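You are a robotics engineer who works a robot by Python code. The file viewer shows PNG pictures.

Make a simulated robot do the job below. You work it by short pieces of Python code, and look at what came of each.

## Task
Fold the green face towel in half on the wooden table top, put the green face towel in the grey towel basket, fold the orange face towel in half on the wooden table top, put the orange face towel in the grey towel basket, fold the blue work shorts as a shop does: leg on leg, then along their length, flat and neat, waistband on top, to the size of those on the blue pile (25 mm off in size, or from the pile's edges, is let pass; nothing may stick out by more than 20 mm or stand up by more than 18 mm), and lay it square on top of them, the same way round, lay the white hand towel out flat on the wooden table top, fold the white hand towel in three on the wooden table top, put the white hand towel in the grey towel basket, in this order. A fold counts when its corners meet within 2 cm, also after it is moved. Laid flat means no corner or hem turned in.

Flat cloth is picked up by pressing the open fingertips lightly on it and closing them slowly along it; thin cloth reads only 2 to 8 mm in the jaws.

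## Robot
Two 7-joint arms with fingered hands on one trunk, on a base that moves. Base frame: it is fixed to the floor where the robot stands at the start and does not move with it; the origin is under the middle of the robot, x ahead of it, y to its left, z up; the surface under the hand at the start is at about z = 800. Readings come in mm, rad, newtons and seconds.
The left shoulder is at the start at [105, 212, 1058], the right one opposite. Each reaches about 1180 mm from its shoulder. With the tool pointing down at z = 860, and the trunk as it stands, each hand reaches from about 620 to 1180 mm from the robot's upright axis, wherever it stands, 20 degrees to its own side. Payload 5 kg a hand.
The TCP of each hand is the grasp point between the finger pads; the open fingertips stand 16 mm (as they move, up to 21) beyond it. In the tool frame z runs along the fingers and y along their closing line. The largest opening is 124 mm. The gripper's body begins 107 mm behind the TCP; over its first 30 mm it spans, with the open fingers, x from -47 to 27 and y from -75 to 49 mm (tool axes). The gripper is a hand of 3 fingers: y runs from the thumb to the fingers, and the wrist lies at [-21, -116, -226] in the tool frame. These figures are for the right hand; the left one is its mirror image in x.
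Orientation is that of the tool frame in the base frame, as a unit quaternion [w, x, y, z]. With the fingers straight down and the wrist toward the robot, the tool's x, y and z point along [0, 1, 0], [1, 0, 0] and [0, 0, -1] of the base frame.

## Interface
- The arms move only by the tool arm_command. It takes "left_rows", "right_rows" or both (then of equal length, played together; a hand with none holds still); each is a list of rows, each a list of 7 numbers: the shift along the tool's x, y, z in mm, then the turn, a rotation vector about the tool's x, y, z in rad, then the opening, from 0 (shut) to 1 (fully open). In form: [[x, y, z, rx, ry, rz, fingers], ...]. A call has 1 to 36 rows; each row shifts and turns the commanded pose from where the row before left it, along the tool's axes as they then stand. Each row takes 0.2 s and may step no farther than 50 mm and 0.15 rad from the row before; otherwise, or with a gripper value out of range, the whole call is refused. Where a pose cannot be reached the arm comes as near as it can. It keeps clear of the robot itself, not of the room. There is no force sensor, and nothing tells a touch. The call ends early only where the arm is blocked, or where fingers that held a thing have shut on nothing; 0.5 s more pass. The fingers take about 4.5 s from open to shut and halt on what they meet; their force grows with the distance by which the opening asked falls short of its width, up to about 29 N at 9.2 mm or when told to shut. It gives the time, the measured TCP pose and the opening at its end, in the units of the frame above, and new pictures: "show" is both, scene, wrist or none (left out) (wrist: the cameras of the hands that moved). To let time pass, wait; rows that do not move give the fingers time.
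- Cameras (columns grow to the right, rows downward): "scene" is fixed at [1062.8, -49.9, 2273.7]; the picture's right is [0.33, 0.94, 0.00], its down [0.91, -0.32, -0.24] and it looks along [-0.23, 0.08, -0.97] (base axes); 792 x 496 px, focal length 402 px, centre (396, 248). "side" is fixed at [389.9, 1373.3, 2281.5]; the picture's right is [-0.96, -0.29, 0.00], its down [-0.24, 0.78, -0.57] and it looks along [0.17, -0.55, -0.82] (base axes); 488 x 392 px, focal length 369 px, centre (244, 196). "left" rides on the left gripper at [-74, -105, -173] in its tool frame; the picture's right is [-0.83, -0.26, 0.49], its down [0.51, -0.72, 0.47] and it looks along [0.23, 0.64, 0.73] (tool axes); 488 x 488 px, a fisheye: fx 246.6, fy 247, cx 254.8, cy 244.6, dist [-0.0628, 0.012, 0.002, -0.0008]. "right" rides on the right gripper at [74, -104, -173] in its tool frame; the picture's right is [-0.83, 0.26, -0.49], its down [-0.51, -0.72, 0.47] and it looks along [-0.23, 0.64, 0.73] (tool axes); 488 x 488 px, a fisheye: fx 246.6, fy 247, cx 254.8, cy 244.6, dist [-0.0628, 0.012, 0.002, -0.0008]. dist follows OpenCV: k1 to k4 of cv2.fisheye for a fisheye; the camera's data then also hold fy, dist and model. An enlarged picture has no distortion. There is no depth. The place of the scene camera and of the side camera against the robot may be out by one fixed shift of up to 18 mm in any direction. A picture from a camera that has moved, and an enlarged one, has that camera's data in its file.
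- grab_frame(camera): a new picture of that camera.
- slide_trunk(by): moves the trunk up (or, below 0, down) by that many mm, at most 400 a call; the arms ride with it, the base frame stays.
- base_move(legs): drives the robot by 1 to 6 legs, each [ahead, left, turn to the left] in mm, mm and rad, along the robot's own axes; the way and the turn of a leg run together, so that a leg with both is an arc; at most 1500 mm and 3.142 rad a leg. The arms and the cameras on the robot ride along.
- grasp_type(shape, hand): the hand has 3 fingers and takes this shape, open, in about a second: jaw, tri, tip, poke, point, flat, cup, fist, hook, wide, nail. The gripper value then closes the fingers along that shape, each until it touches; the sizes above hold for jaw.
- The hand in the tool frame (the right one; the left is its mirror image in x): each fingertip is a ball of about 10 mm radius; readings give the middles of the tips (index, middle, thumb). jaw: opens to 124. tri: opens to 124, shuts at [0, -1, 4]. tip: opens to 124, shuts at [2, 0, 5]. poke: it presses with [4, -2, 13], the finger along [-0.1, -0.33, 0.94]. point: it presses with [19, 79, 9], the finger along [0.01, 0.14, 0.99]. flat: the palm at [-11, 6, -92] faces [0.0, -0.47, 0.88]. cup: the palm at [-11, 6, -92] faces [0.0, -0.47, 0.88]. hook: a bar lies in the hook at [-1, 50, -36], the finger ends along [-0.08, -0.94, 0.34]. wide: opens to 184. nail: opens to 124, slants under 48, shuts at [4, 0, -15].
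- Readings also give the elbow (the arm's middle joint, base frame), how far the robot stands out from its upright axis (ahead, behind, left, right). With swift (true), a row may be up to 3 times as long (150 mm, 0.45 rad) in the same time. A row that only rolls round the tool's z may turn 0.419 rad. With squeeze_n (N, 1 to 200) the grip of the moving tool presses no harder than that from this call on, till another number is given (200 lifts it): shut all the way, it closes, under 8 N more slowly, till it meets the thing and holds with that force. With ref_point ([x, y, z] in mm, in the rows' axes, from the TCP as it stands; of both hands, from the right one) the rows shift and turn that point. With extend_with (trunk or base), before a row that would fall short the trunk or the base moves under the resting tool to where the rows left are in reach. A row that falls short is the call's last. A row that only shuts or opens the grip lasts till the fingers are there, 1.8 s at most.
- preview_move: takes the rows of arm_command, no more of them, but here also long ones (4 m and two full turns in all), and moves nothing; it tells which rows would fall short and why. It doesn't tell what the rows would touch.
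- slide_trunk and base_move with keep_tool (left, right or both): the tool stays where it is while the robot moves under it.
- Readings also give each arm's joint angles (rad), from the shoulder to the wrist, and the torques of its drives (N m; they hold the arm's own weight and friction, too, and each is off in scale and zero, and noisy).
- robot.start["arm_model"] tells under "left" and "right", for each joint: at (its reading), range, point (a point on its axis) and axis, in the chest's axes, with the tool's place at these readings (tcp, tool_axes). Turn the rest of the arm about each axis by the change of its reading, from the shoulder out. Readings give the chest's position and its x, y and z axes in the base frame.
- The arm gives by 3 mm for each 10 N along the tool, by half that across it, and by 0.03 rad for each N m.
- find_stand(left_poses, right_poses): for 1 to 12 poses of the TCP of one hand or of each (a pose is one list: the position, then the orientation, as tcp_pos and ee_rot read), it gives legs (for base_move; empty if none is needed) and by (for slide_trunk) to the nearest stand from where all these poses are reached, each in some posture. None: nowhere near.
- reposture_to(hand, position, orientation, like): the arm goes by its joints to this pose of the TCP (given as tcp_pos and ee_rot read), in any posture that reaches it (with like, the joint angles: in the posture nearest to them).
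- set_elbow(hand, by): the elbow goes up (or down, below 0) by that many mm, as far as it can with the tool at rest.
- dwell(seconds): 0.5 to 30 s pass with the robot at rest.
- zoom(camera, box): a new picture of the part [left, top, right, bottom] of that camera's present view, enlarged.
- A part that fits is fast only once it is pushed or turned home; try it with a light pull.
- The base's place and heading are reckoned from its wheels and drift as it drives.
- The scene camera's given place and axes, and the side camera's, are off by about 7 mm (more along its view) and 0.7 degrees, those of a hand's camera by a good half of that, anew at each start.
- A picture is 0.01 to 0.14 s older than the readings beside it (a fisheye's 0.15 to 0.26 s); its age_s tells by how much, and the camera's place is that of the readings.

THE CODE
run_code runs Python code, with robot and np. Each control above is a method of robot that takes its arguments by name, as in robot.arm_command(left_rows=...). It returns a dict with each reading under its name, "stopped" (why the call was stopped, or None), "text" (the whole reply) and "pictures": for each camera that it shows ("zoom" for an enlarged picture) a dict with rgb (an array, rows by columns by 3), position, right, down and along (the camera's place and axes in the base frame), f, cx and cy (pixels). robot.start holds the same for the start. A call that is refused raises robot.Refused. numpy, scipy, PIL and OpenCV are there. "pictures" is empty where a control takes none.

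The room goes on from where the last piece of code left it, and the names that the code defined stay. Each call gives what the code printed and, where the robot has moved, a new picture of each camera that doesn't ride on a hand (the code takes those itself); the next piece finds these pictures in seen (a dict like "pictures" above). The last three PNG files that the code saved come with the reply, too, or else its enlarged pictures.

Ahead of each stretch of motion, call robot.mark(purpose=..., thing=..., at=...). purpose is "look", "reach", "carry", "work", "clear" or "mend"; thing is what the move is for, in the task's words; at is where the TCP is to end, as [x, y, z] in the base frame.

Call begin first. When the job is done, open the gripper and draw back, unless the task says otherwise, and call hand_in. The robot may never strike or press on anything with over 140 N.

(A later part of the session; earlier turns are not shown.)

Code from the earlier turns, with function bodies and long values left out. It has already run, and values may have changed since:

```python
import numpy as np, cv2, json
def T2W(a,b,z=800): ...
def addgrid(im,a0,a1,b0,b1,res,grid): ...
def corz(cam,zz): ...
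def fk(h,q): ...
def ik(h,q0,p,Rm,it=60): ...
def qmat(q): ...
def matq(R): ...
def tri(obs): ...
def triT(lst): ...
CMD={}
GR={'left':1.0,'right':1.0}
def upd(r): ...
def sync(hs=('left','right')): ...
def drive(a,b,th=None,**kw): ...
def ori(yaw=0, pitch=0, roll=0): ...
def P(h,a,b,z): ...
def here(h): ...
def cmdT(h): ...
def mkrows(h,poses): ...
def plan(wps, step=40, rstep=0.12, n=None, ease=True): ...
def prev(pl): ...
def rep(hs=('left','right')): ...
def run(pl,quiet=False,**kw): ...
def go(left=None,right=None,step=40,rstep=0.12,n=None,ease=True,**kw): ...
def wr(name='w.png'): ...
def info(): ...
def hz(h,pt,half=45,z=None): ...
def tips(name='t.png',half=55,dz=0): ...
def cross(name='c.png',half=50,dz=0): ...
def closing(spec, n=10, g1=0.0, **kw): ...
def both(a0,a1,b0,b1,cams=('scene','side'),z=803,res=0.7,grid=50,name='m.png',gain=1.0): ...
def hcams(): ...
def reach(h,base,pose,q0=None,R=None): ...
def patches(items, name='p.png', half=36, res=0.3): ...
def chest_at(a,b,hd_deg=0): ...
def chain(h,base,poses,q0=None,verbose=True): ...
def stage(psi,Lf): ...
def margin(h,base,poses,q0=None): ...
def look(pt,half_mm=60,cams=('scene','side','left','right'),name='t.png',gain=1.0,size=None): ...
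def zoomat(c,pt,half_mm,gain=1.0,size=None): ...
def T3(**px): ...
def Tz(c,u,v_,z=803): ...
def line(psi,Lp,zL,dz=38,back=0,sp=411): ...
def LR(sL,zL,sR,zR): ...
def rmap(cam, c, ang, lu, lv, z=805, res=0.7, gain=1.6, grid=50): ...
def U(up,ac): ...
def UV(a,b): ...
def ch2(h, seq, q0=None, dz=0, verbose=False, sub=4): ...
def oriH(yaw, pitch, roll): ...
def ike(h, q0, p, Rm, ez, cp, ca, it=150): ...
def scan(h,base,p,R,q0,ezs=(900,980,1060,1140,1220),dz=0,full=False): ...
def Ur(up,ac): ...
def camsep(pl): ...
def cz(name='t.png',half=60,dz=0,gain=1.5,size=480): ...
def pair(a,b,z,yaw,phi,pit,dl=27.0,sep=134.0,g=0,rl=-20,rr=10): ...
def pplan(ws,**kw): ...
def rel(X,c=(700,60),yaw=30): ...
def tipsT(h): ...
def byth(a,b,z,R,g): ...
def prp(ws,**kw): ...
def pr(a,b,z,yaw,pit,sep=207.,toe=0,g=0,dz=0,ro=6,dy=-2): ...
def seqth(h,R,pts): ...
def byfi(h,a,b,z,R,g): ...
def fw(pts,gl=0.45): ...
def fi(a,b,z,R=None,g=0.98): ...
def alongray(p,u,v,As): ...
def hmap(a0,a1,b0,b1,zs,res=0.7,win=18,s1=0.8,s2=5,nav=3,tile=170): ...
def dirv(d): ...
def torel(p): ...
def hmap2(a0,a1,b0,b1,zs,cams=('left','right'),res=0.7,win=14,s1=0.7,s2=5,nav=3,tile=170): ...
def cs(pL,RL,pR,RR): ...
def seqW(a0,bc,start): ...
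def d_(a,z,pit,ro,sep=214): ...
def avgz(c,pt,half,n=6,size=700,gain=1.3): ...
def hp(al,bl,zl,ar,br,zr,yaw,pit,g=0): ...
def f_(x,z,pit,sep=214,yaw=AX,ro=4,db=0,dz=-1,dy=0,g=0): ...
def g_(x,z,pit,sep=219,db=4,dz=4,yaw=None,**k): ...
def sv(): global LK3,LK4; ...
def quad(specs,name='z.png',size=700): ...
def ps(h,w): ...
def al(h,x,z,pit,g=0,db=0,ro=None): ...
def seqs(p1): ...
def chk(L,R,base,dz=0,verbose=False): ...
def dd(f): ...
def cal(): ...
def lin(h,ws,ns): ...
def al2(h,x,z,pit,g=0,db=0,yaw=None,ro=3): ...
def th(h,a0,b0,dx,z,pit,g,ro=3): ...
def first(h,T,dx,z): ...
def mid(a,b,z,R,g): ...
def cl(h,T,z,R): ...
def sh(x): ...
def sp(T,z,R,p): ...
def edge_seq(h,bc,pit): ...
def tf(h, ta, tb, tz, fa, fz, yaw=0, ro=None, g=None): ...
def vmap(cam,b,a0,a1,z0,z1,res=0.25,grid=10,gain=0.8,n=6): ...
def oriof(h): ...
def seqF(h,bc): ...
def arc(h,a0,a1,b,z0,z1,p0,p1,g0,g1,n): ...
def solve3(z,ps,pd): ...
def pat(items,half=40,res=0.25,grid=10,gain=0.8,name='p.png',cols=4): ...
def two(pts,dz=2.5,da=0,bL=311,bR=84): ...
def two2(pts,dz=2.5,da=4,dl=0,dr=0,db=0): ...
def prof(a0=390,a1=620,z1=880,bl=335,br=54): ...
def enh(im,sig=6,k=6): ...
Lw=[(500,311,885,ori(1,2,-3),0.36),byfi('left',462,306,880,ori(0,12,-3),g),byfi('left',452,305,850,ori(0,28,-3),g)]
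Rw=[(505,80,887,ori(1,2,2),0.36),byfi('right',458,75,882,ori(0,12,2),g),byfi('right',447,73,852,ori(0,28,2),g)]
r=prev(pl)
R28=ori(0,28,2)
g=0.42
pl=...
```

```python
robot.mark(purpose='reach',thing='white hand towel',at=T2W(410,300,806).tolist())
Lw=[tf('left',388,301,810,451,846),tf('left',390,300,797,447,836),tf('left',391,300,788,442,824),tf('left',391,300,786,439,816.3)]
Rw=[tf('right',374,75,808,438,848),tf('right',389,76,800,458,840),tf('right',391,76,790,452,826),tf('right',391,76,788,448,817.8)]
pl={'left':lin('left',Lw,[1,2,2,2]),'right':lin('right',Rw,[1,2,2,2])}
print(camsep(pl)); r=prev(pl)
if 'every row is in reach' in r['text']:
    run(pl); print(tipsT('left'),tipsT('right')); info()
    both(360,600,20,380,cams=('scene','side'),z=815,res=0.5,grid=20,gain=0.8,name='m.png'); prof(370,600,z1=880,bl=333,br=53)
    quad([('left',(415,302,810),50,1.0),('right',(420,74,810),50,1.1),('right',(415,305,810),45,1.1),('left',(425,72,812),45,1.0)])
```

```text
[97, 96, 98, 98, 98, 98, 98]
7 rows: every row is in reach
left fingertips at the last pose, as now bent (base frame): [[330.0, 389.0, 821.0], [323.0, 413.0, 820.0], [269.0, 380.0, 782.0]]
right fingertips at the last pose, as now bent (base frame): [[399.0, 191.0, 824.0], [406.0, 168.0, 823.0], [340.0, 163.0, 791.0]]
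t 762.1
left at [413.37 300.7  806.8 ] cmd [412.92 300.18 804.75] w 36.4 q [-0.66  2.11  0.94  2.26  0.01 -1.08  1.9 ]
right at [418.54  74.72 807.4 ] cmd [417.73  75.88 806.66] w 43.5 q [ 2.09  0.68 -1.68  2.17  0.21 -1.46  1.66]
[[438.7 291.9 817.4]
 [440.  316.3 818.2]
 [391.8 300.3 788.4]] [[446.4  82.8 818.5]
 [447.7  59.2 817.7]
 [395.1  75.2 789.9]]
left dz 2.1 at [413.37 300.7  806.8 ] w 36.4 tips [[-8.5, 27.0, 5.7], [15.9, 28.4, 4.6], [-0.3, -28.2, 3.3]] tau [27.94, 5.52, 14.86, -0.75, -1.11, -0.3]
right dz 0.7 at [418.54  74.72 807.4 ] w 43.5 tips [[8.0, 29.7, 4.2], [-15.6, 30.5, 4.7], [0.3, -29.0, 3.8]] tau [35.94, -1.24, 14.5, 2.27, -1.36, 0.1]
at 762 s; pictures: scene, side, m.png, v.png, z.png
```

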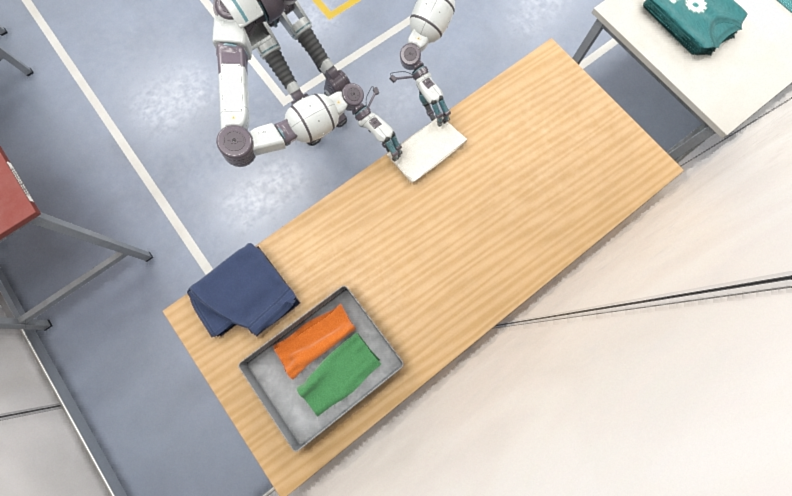

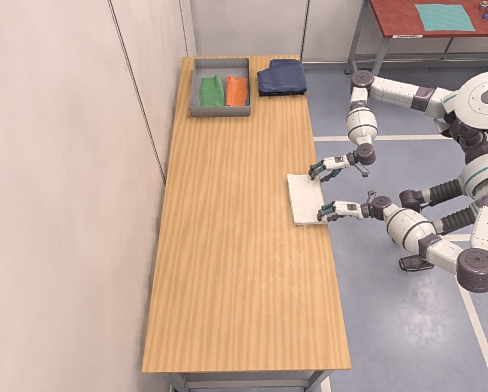

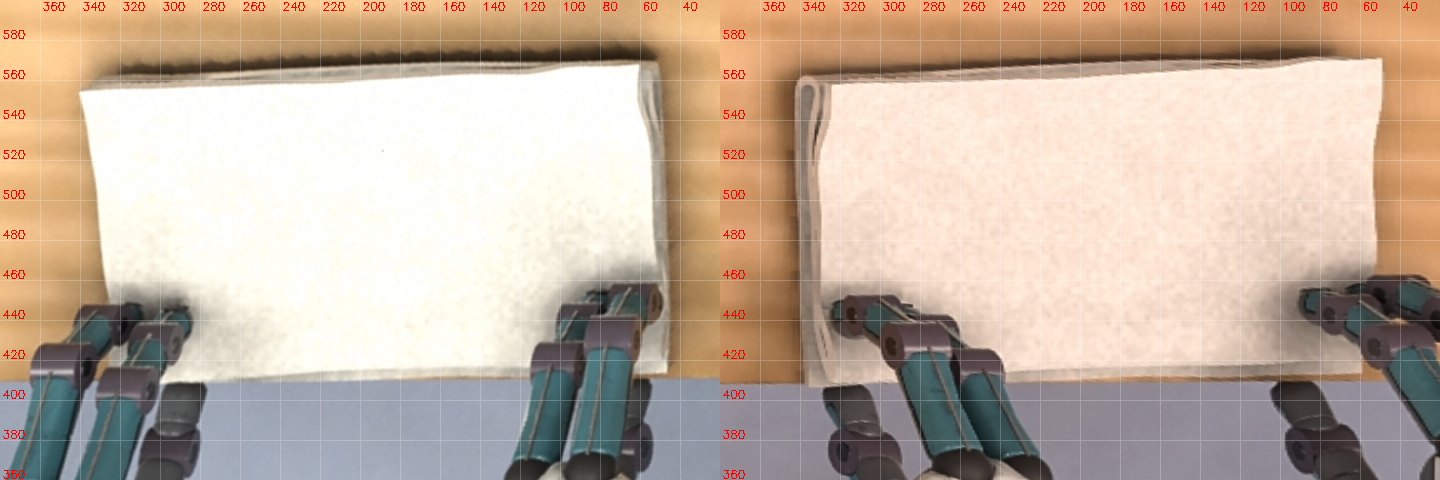

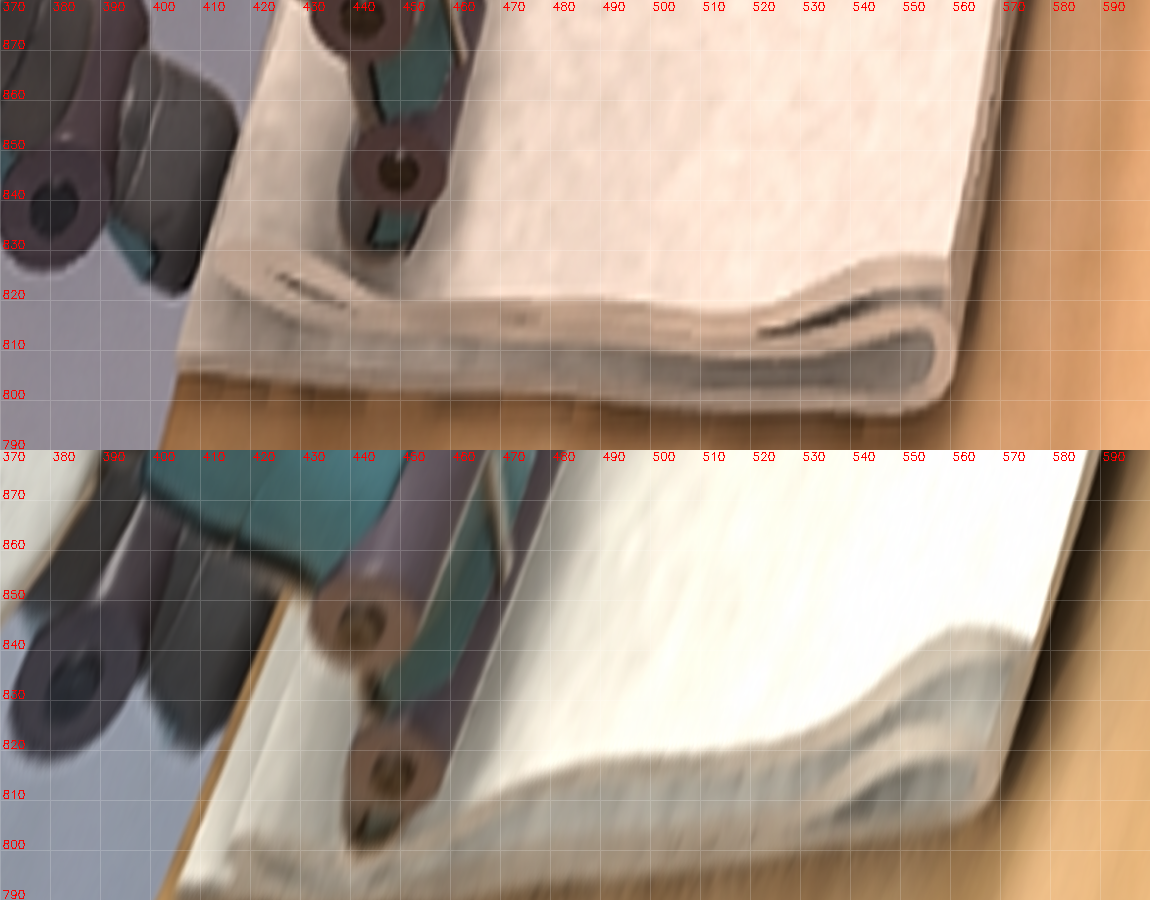

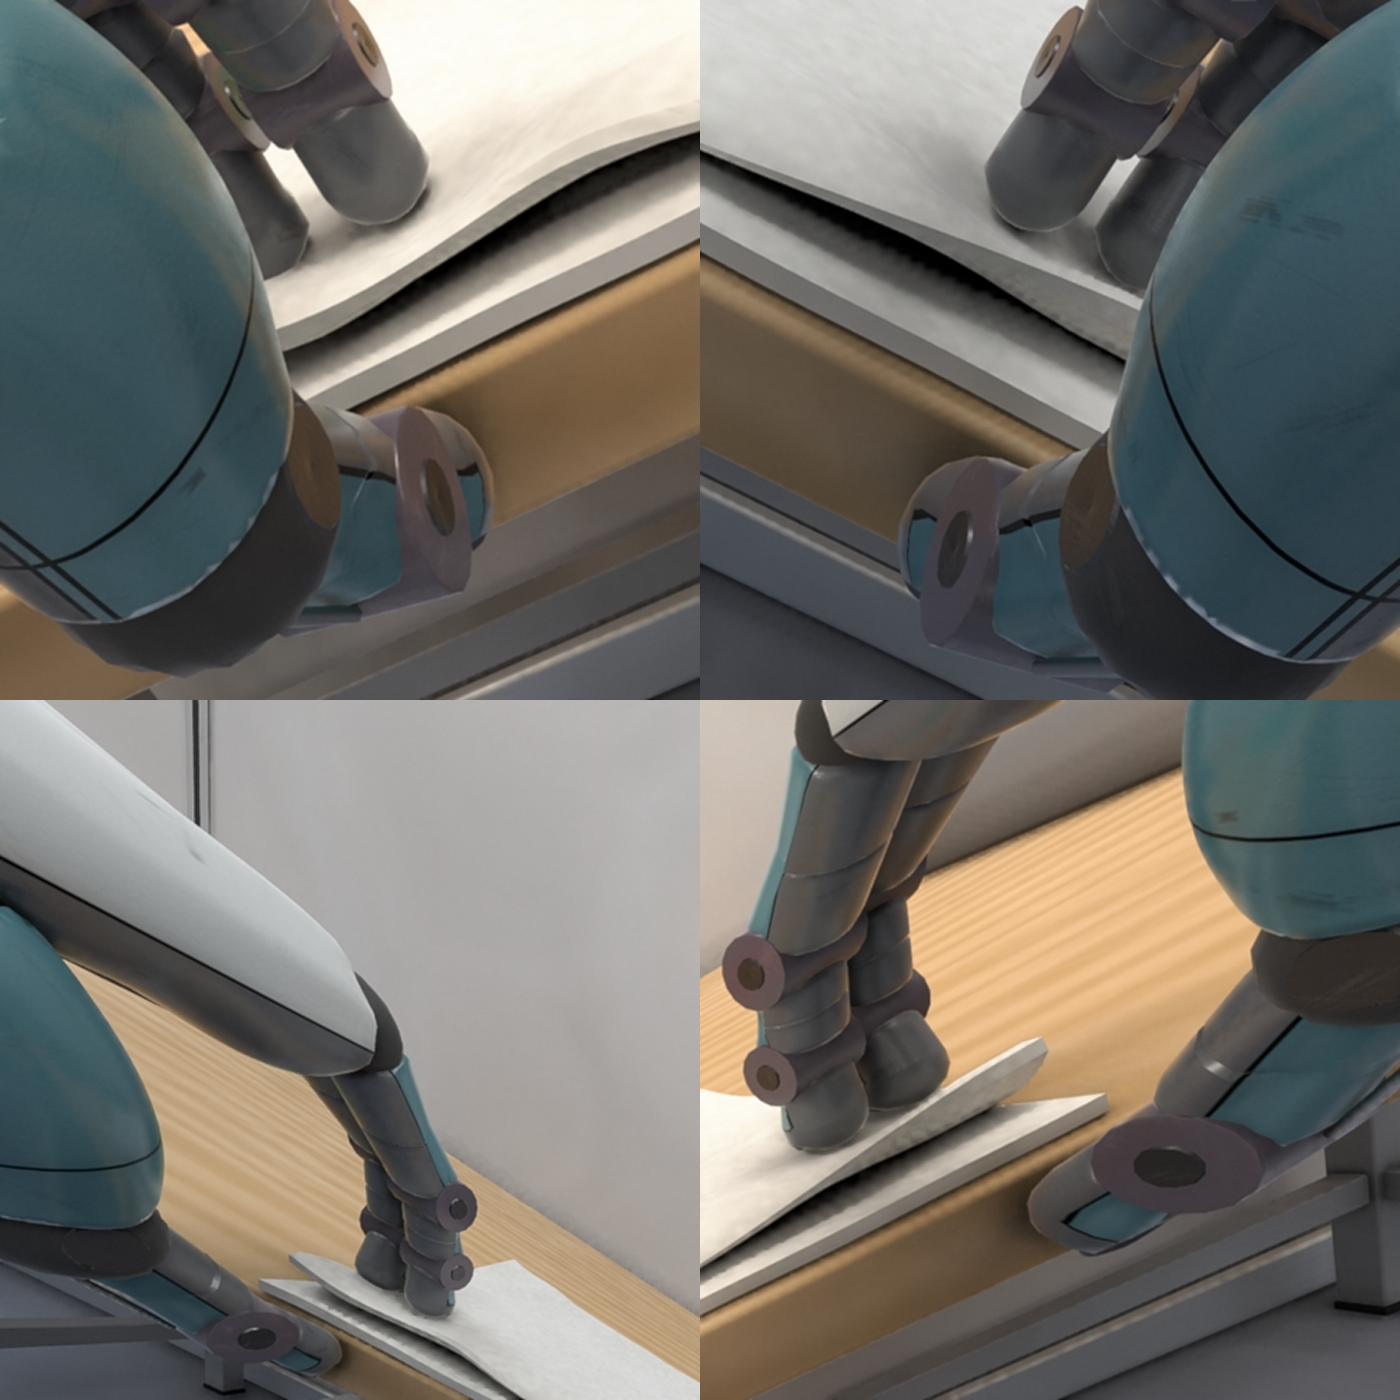

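```python
robot.mark(purpose='reach',thing='white hand towel',at=T2W(395,300,804).tolist())
N=9
ss=np.linspace(0,1,N+1)[1:]; ss=1-(1-ss)**1.25
Lw=[tf('left',389.5,300,786.5,439+(404-439)*s,816.3) for s in ss]
Rw=[tf('right',389,76,788,448+(405-448)*s,816.6) for s in ss]
pl={'left':lin('left',Lw,[1]*N),'right':lin('right',Rw,[1]*N)}
print(camsep(pl)); print([np.round(np.linalg.norm(r[3:6]),3) for r in mkrows('right',pl['right'])]); r=prev(pl)
if 'every row is in reach' in r['text']:
    run(pl); print(tipsT('left'),tipsT('right')); info()
    both(340,580,20,380,cams=('scene','side'),z=815,res=0.5,grid=20,gain=0.8,name='m.png'); prof(340,570,z1=880,bl=330,br=51)
    quad([('left',(390,302,805),45,1.0),('right',(390,74,805),45,1.1),('right',(390,305,805),45,1.1),('left',(390,72,805),45,1.0)])
```

```text
[98, 98, 98, 98, 98, 97, 97, 96, 96]
[np.float64(0.014), np.float64(0.051), np.float64(0.058), np.float64(0.066), np.float64(0.075), np.float64(0.083), np.float64(0.089), np.float64(0.09), np.float64(0.072)]
9 rows: every row is in reach
left fingertips at the last pose, as now bent (base frame): [[294.0, 378.0, 826.0], [289.0, 402.0, 827.0], [269.0, 380.0, 776.0]]
right fingertips at the last pose, as now bent (base frame): [[361.0, 178.0, 834.0], [370.0, 156.0, 834.0], [337.0, 162.0, 780.0]]
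t 764.5
left at [393.68 300.04 804.3 ] cmd [393.06 300.18 803.31] w 16.5 q [-0.89  2.17  0.81  2.22 -0.81 -1.5   2.21]
right at [393.44  75.54 805.6 ] cmd [393.42  75.88 804.41] w 14.1 q [ 1.95  0.65 -1.9   2.19 -0.64 -1.67  1.84]
[[403.9 291.2 817.9]
 [405.4 314.9 818.7]
 [391.1 298.4 794.7]] [[404.4  83.6 818.2]
 [405.   59.2 819.1]
 [389.9  76.9 796.2]]
left dz 1.0 at [393.68 300.04 804.3 ] w 16.5 tips [[-8.6, 16.5, 4.4], [15.1, 17.9, 4.2], [-1.5, -9.8, 1.6]] tau [26.51, 1.3, 12.81, 3.4, -1.0, -1.14]
right dz 1.2 at [393.44  75.54 805.6 ] w 14.1 tips [[8.0, 16.2, 4.4], [-16.4, 17.3, 3.6], [1.3, -10.0, 1.2]] tau [31.04, 1.32, 12.06, 6.17, -1.02, -0.48]
at 764 s; pictures: scene, side, m.png, v.png, z.png
```

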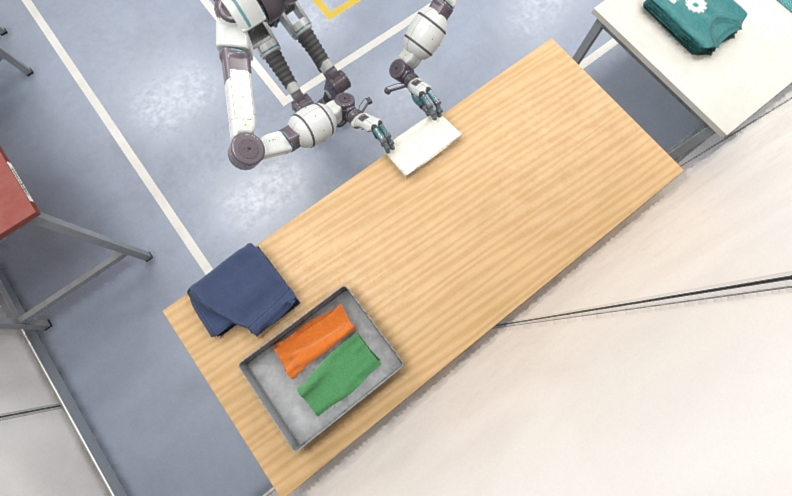

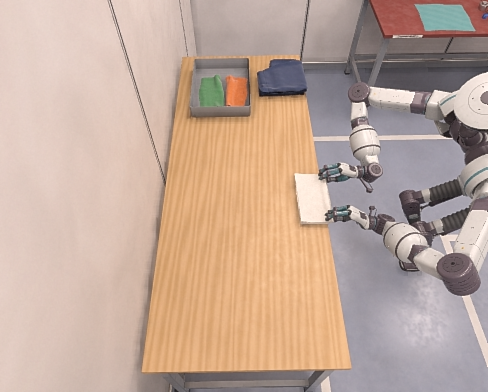

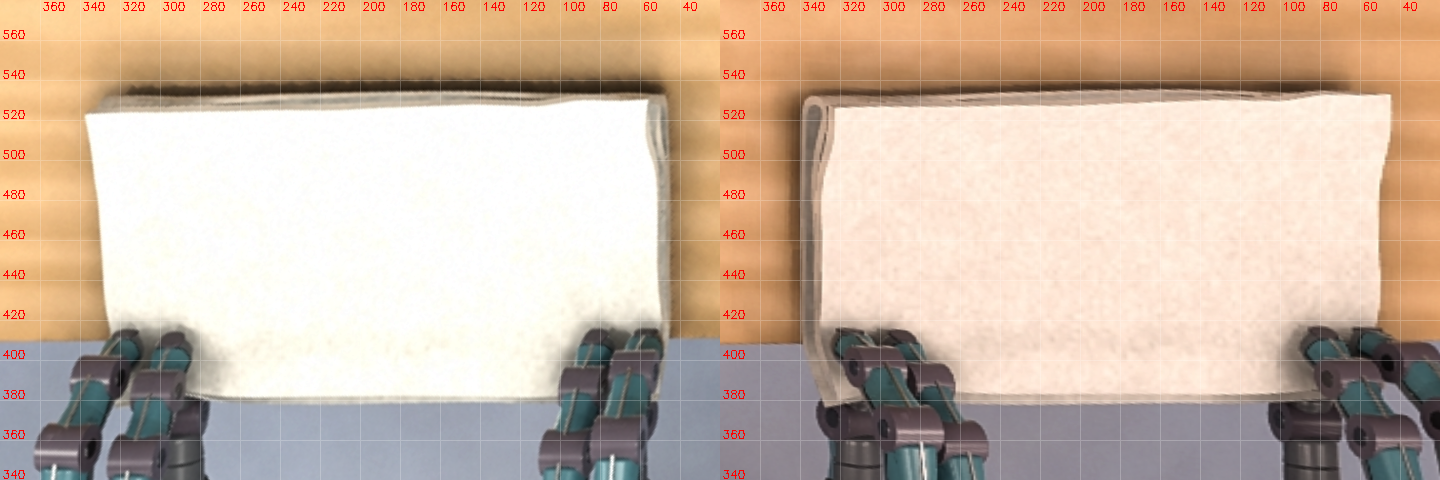

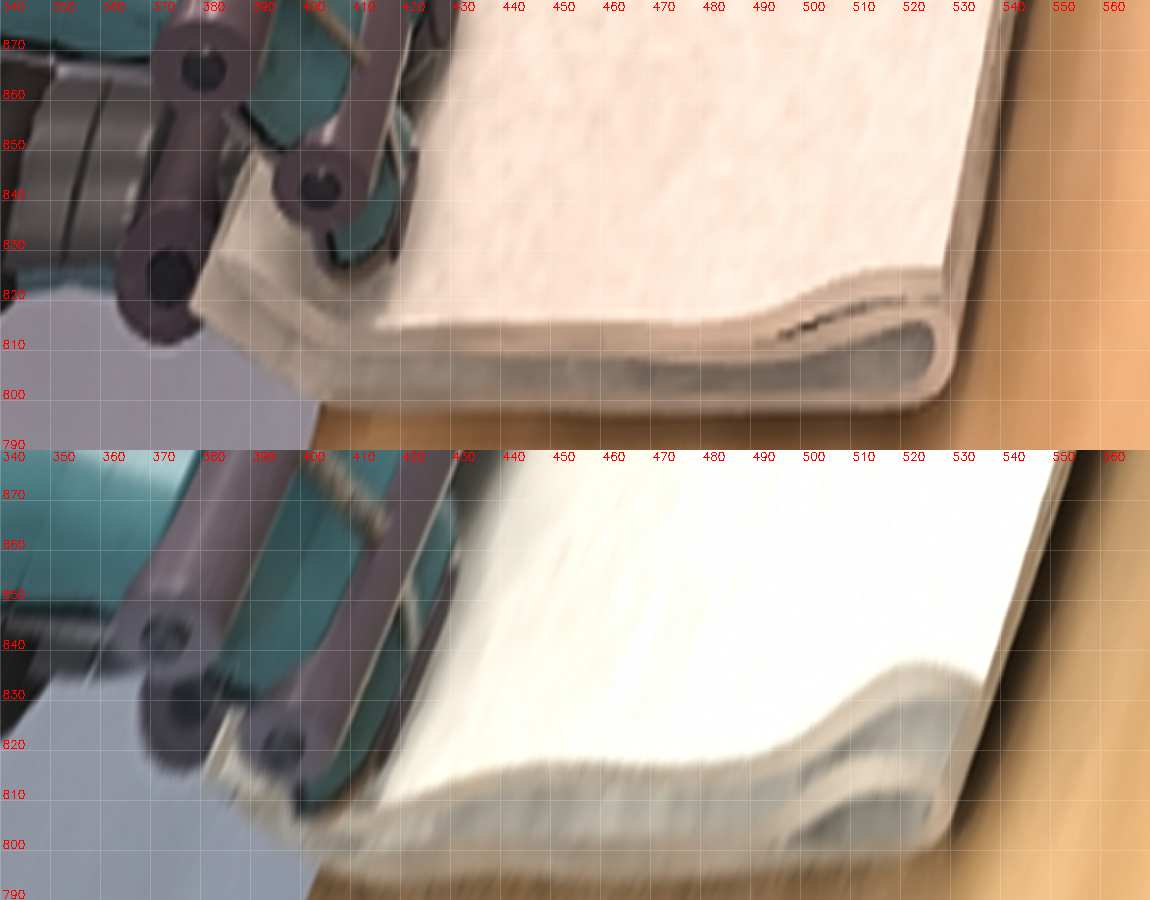

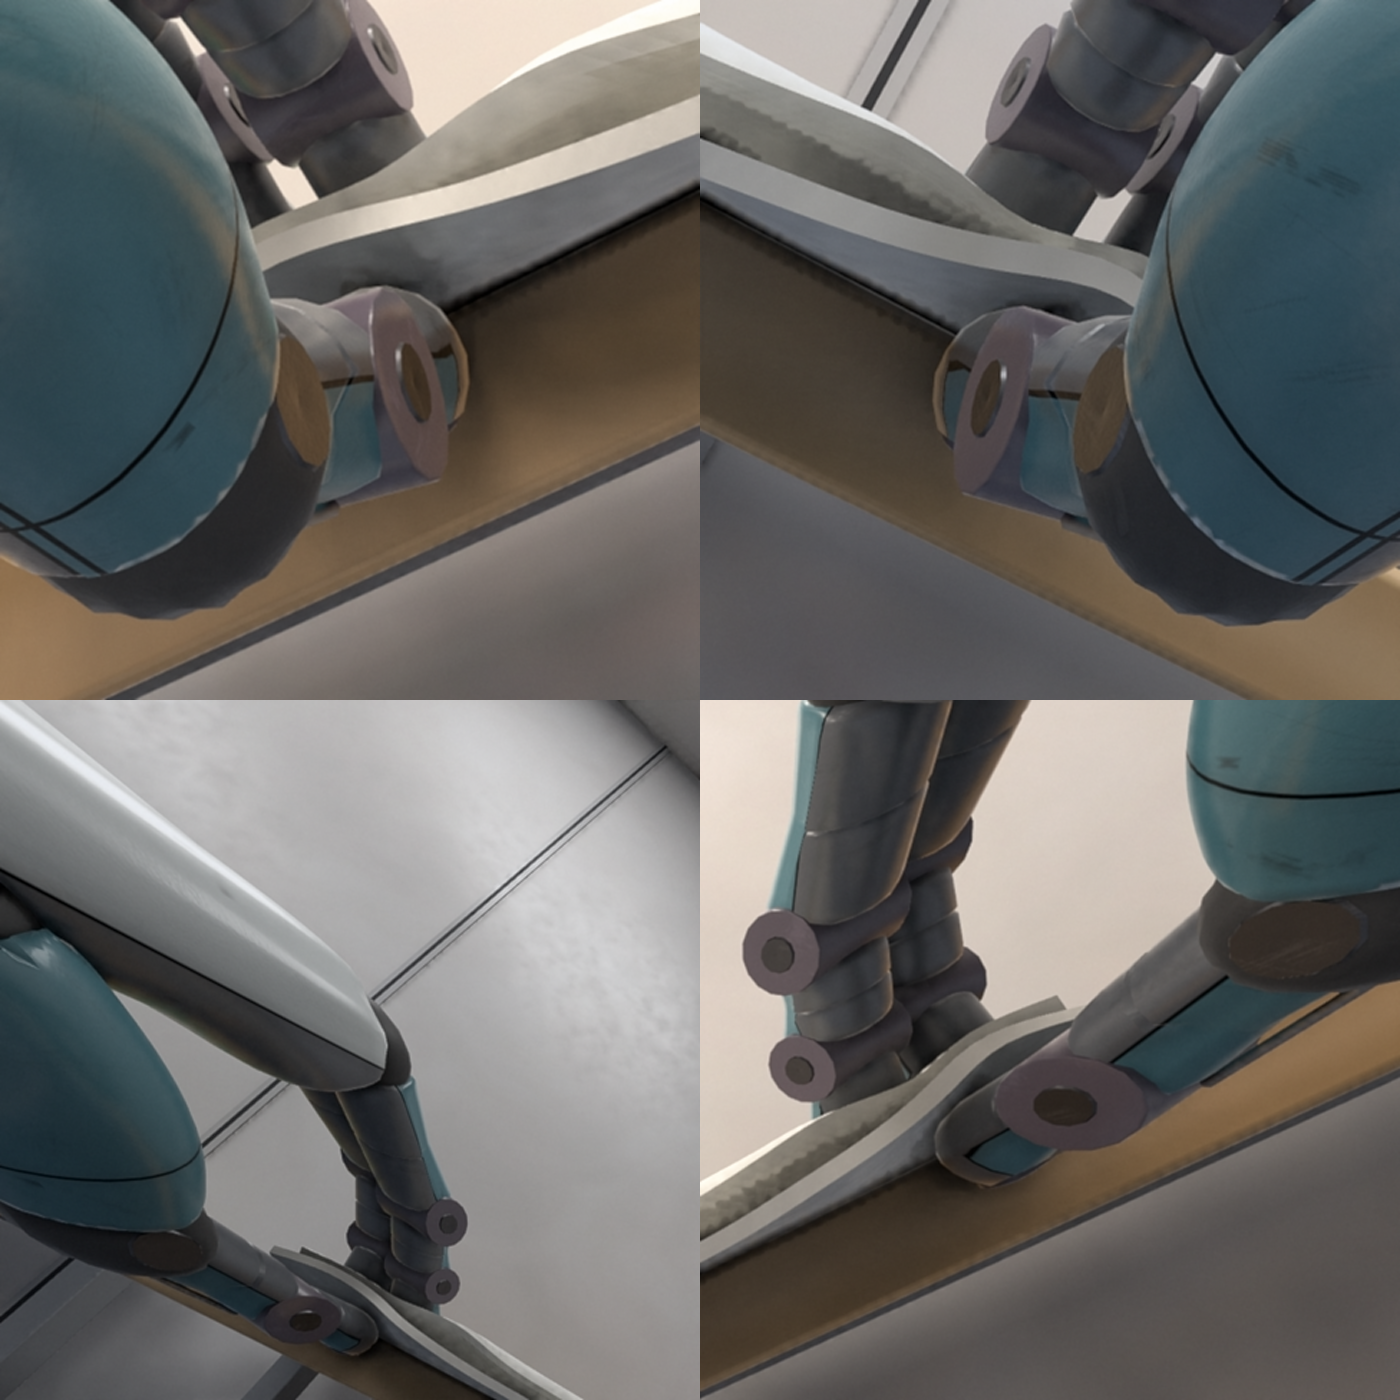

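```python
cl=cmdT('left'); cr=cmdT('right'); RLg=CMD['left'][1]; RRg=CMD['right'][1]; print(oriof('left'),oriof('right'),GR)
Lw=[(cl[0],cl[1],cl[2]+2.5,RLg,0.04),(cl[0],cl[1],cl[2]+5,RLg,0.0),(cl[0],cl[1],cl[2]+6,RLg,0.0)]
Rw=[(cr[0],cr[1],cr[2]+2.5,RRg,0.04),(cr[0],cr[1],cr[2]+5,RRg,0.0),(cr[0],cr[1],cr[2]+6,RRg,0.0)]
pl={'left':lin('left',Lw,[1,2,2]),'right':lin('right',Rw,[1,2,2])}
run(pl,squeeze_n=15); print(tipsT('left'),tipsT('right')); info()
prof(340,570,z1=880,bl=330,br=51)
quad([('left',(390,302,808),40,1.0),('right',(390,74,808),40,1.1),('side',(395,320,810),35,0.85),('scene',(395,60,810),35,0.85)])
```

```text
[ 0.  66.3 -1.2] [ 0.  63.   0.9] {'left': np.float64(0.10193918271818857), 'right': np.float64(0.0989623301005468)}
t 765.7
left at [394.08 300.65 809.2 ] cmd [393.06 300.18 809.31] w 16.1 q [-0.88  2.16  0.81  2.23 -0.81 -1.5   2.2 ]
right at [394.15  74.79 809.7 ] cmd [393.42  75.88 810.41] w 11.1 q [ 1.96  0.65 -1.89  2.19 -0.63 -1.66  1.83]
[[404.2 292.  822.8]
 [405.2 315.3 822.9]
 [391.5 299.1 799.6]] [[404.7  83.  819.8]
 [404.4  58.6 821.3]
 [392.   76.4 800.6]]
left dz -0.1 at [394.08 300.65 809.2 ] w 16.1 tips [[-8.4, 16.5, 4.2], [14.9, 17.0, 3.9], [-1.5, -9.8, 1.6]] tau [28.68, 1.3, 14.08, 3.21, -1.26, -1.43]
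right dz -0.7 at [394.15  74.79 809.7 ] w 11.1 tips [[8.1, 13.8, 5.1], [-16.3, 15.0, 3.3], [1.5, -9.1, 2.3]] tau [33.48, 1.57, 13.23, 5.75, -1.82, -0.52]
at 766 s; pictures: scene, side, v.png, z.png
```

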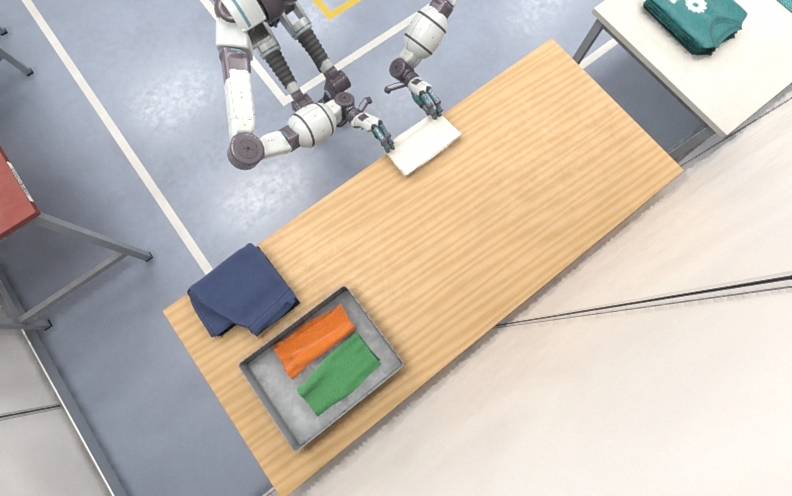

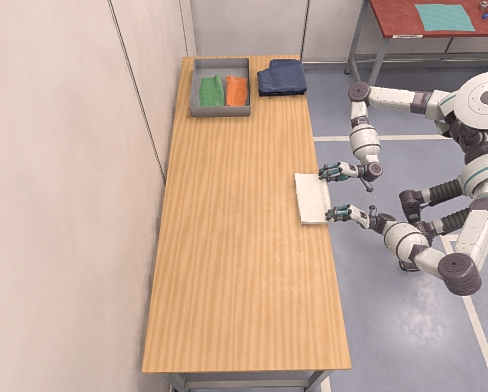

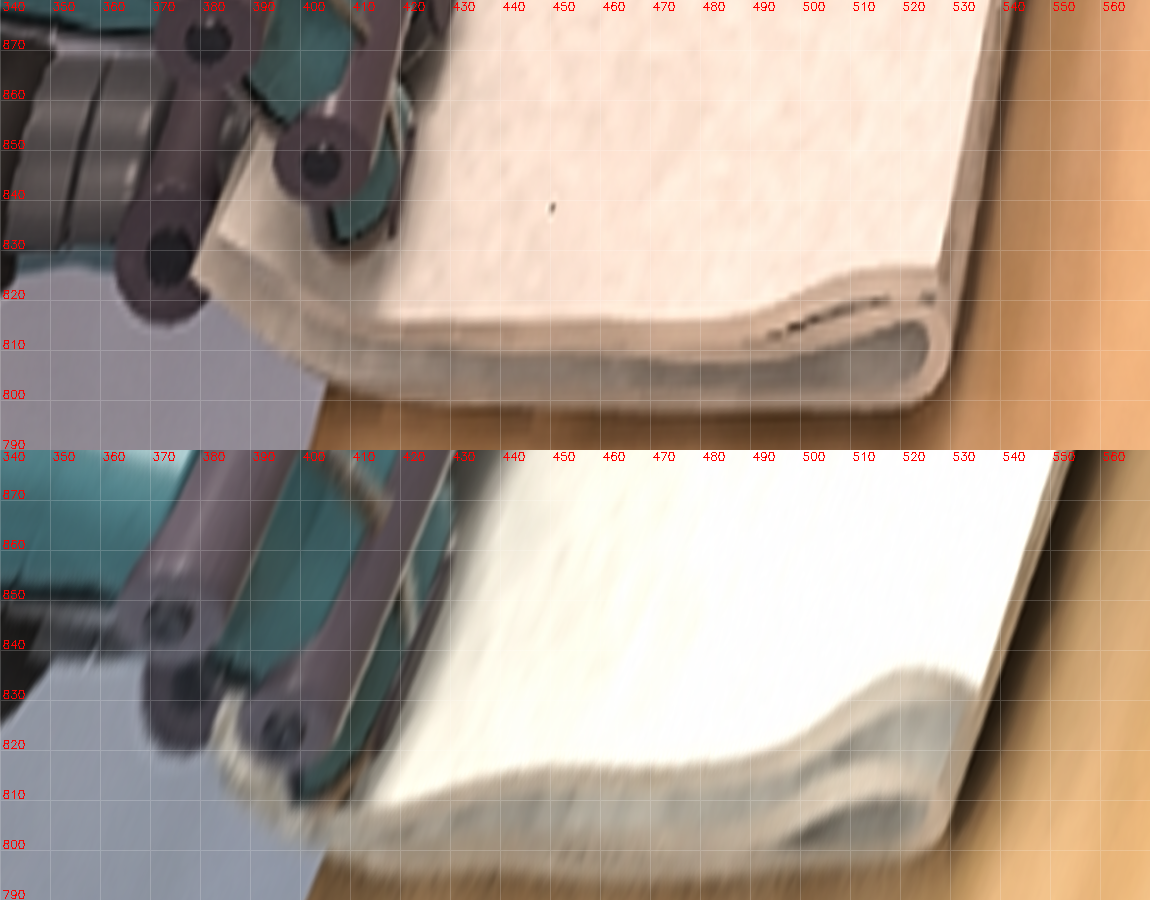

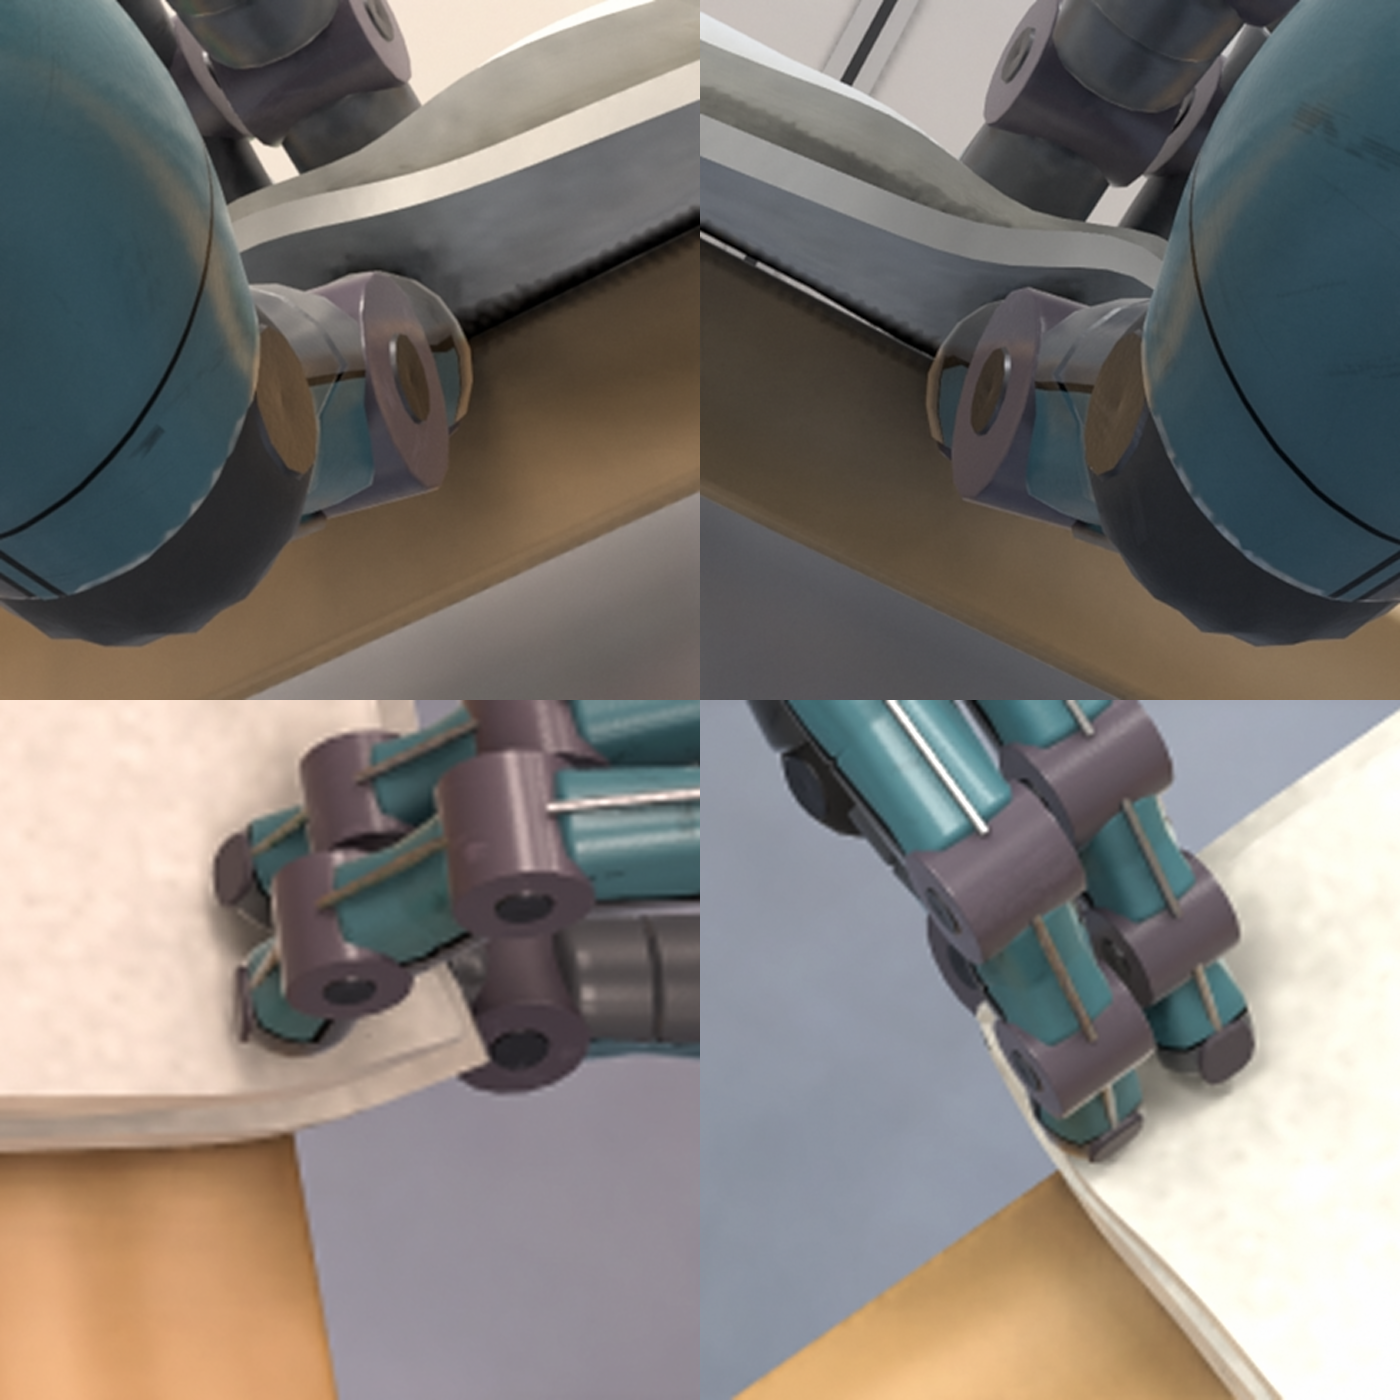

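```python
robot.mark(purpose='carry',thing='white hand towel',at=T2W(500,300,1060).tolist())
def tw(pts,bL=300,bR=75.5,dz=1): return {'left':[(a,bL,z,ori(0,p,-3),0) for a,z,p in pts],'right':[(a,bR,z+dz,ori(0,p,2),0) for a,z,p in pts]}
pl=plan(tw([(398,828,62),(412,858,55)]),step=13)
print(min(camsep(pl))); run(pl); info()
prof(340,570,z1=900,bl=329,br=50)
quad([('left',(415,302,850),45,1.0),('right',(415,74,850),45,1.1),('side',(420,320,850),45,0.85),('scene',(420,60,850),45,0.85)])
both(700,1120,-860,-340,cams=('scene','side'),z=815,res=0.75,grid=50,gain=1.1,name='m.png')
```

```text
94
t 767.3
left at [413.15 300.67 857.8 ] cmd [412. 300. 858.] w 14.6 q [-0.7   2.11  0.86  2.3  -0.46 -1.29  2.09]
right at [412.82  74.51 858.  ] cmd [412.   75.5 859. ] w 10.1 q [ 2.05  0.68 -1.79  2.24 -0.34 -1.59  1.76]
left dz -0.2 at [413.15 300.67 857.8 ] w 14.6 tips [[-8.6, 14.8, 4.2], [15.6, 15.8, 3.9], [-1.5, -9.8, 1.6]] tau [28.64, 4.2, 15.2, 0.62, -1.58, -1.47]
right dz -1.0 at [412.82  74.51 858.  ] w 10.1 tips [[8.6, 13.8, 5.4], [-16.1, 13.9, 3.9], [1.0, -10.9, 2.6]] tau [35.84, 0.8, 15.63, 5.34, -2.07, -0.36]
at 767 s; pictures: scene, side, v.png, z.png, m.png
```

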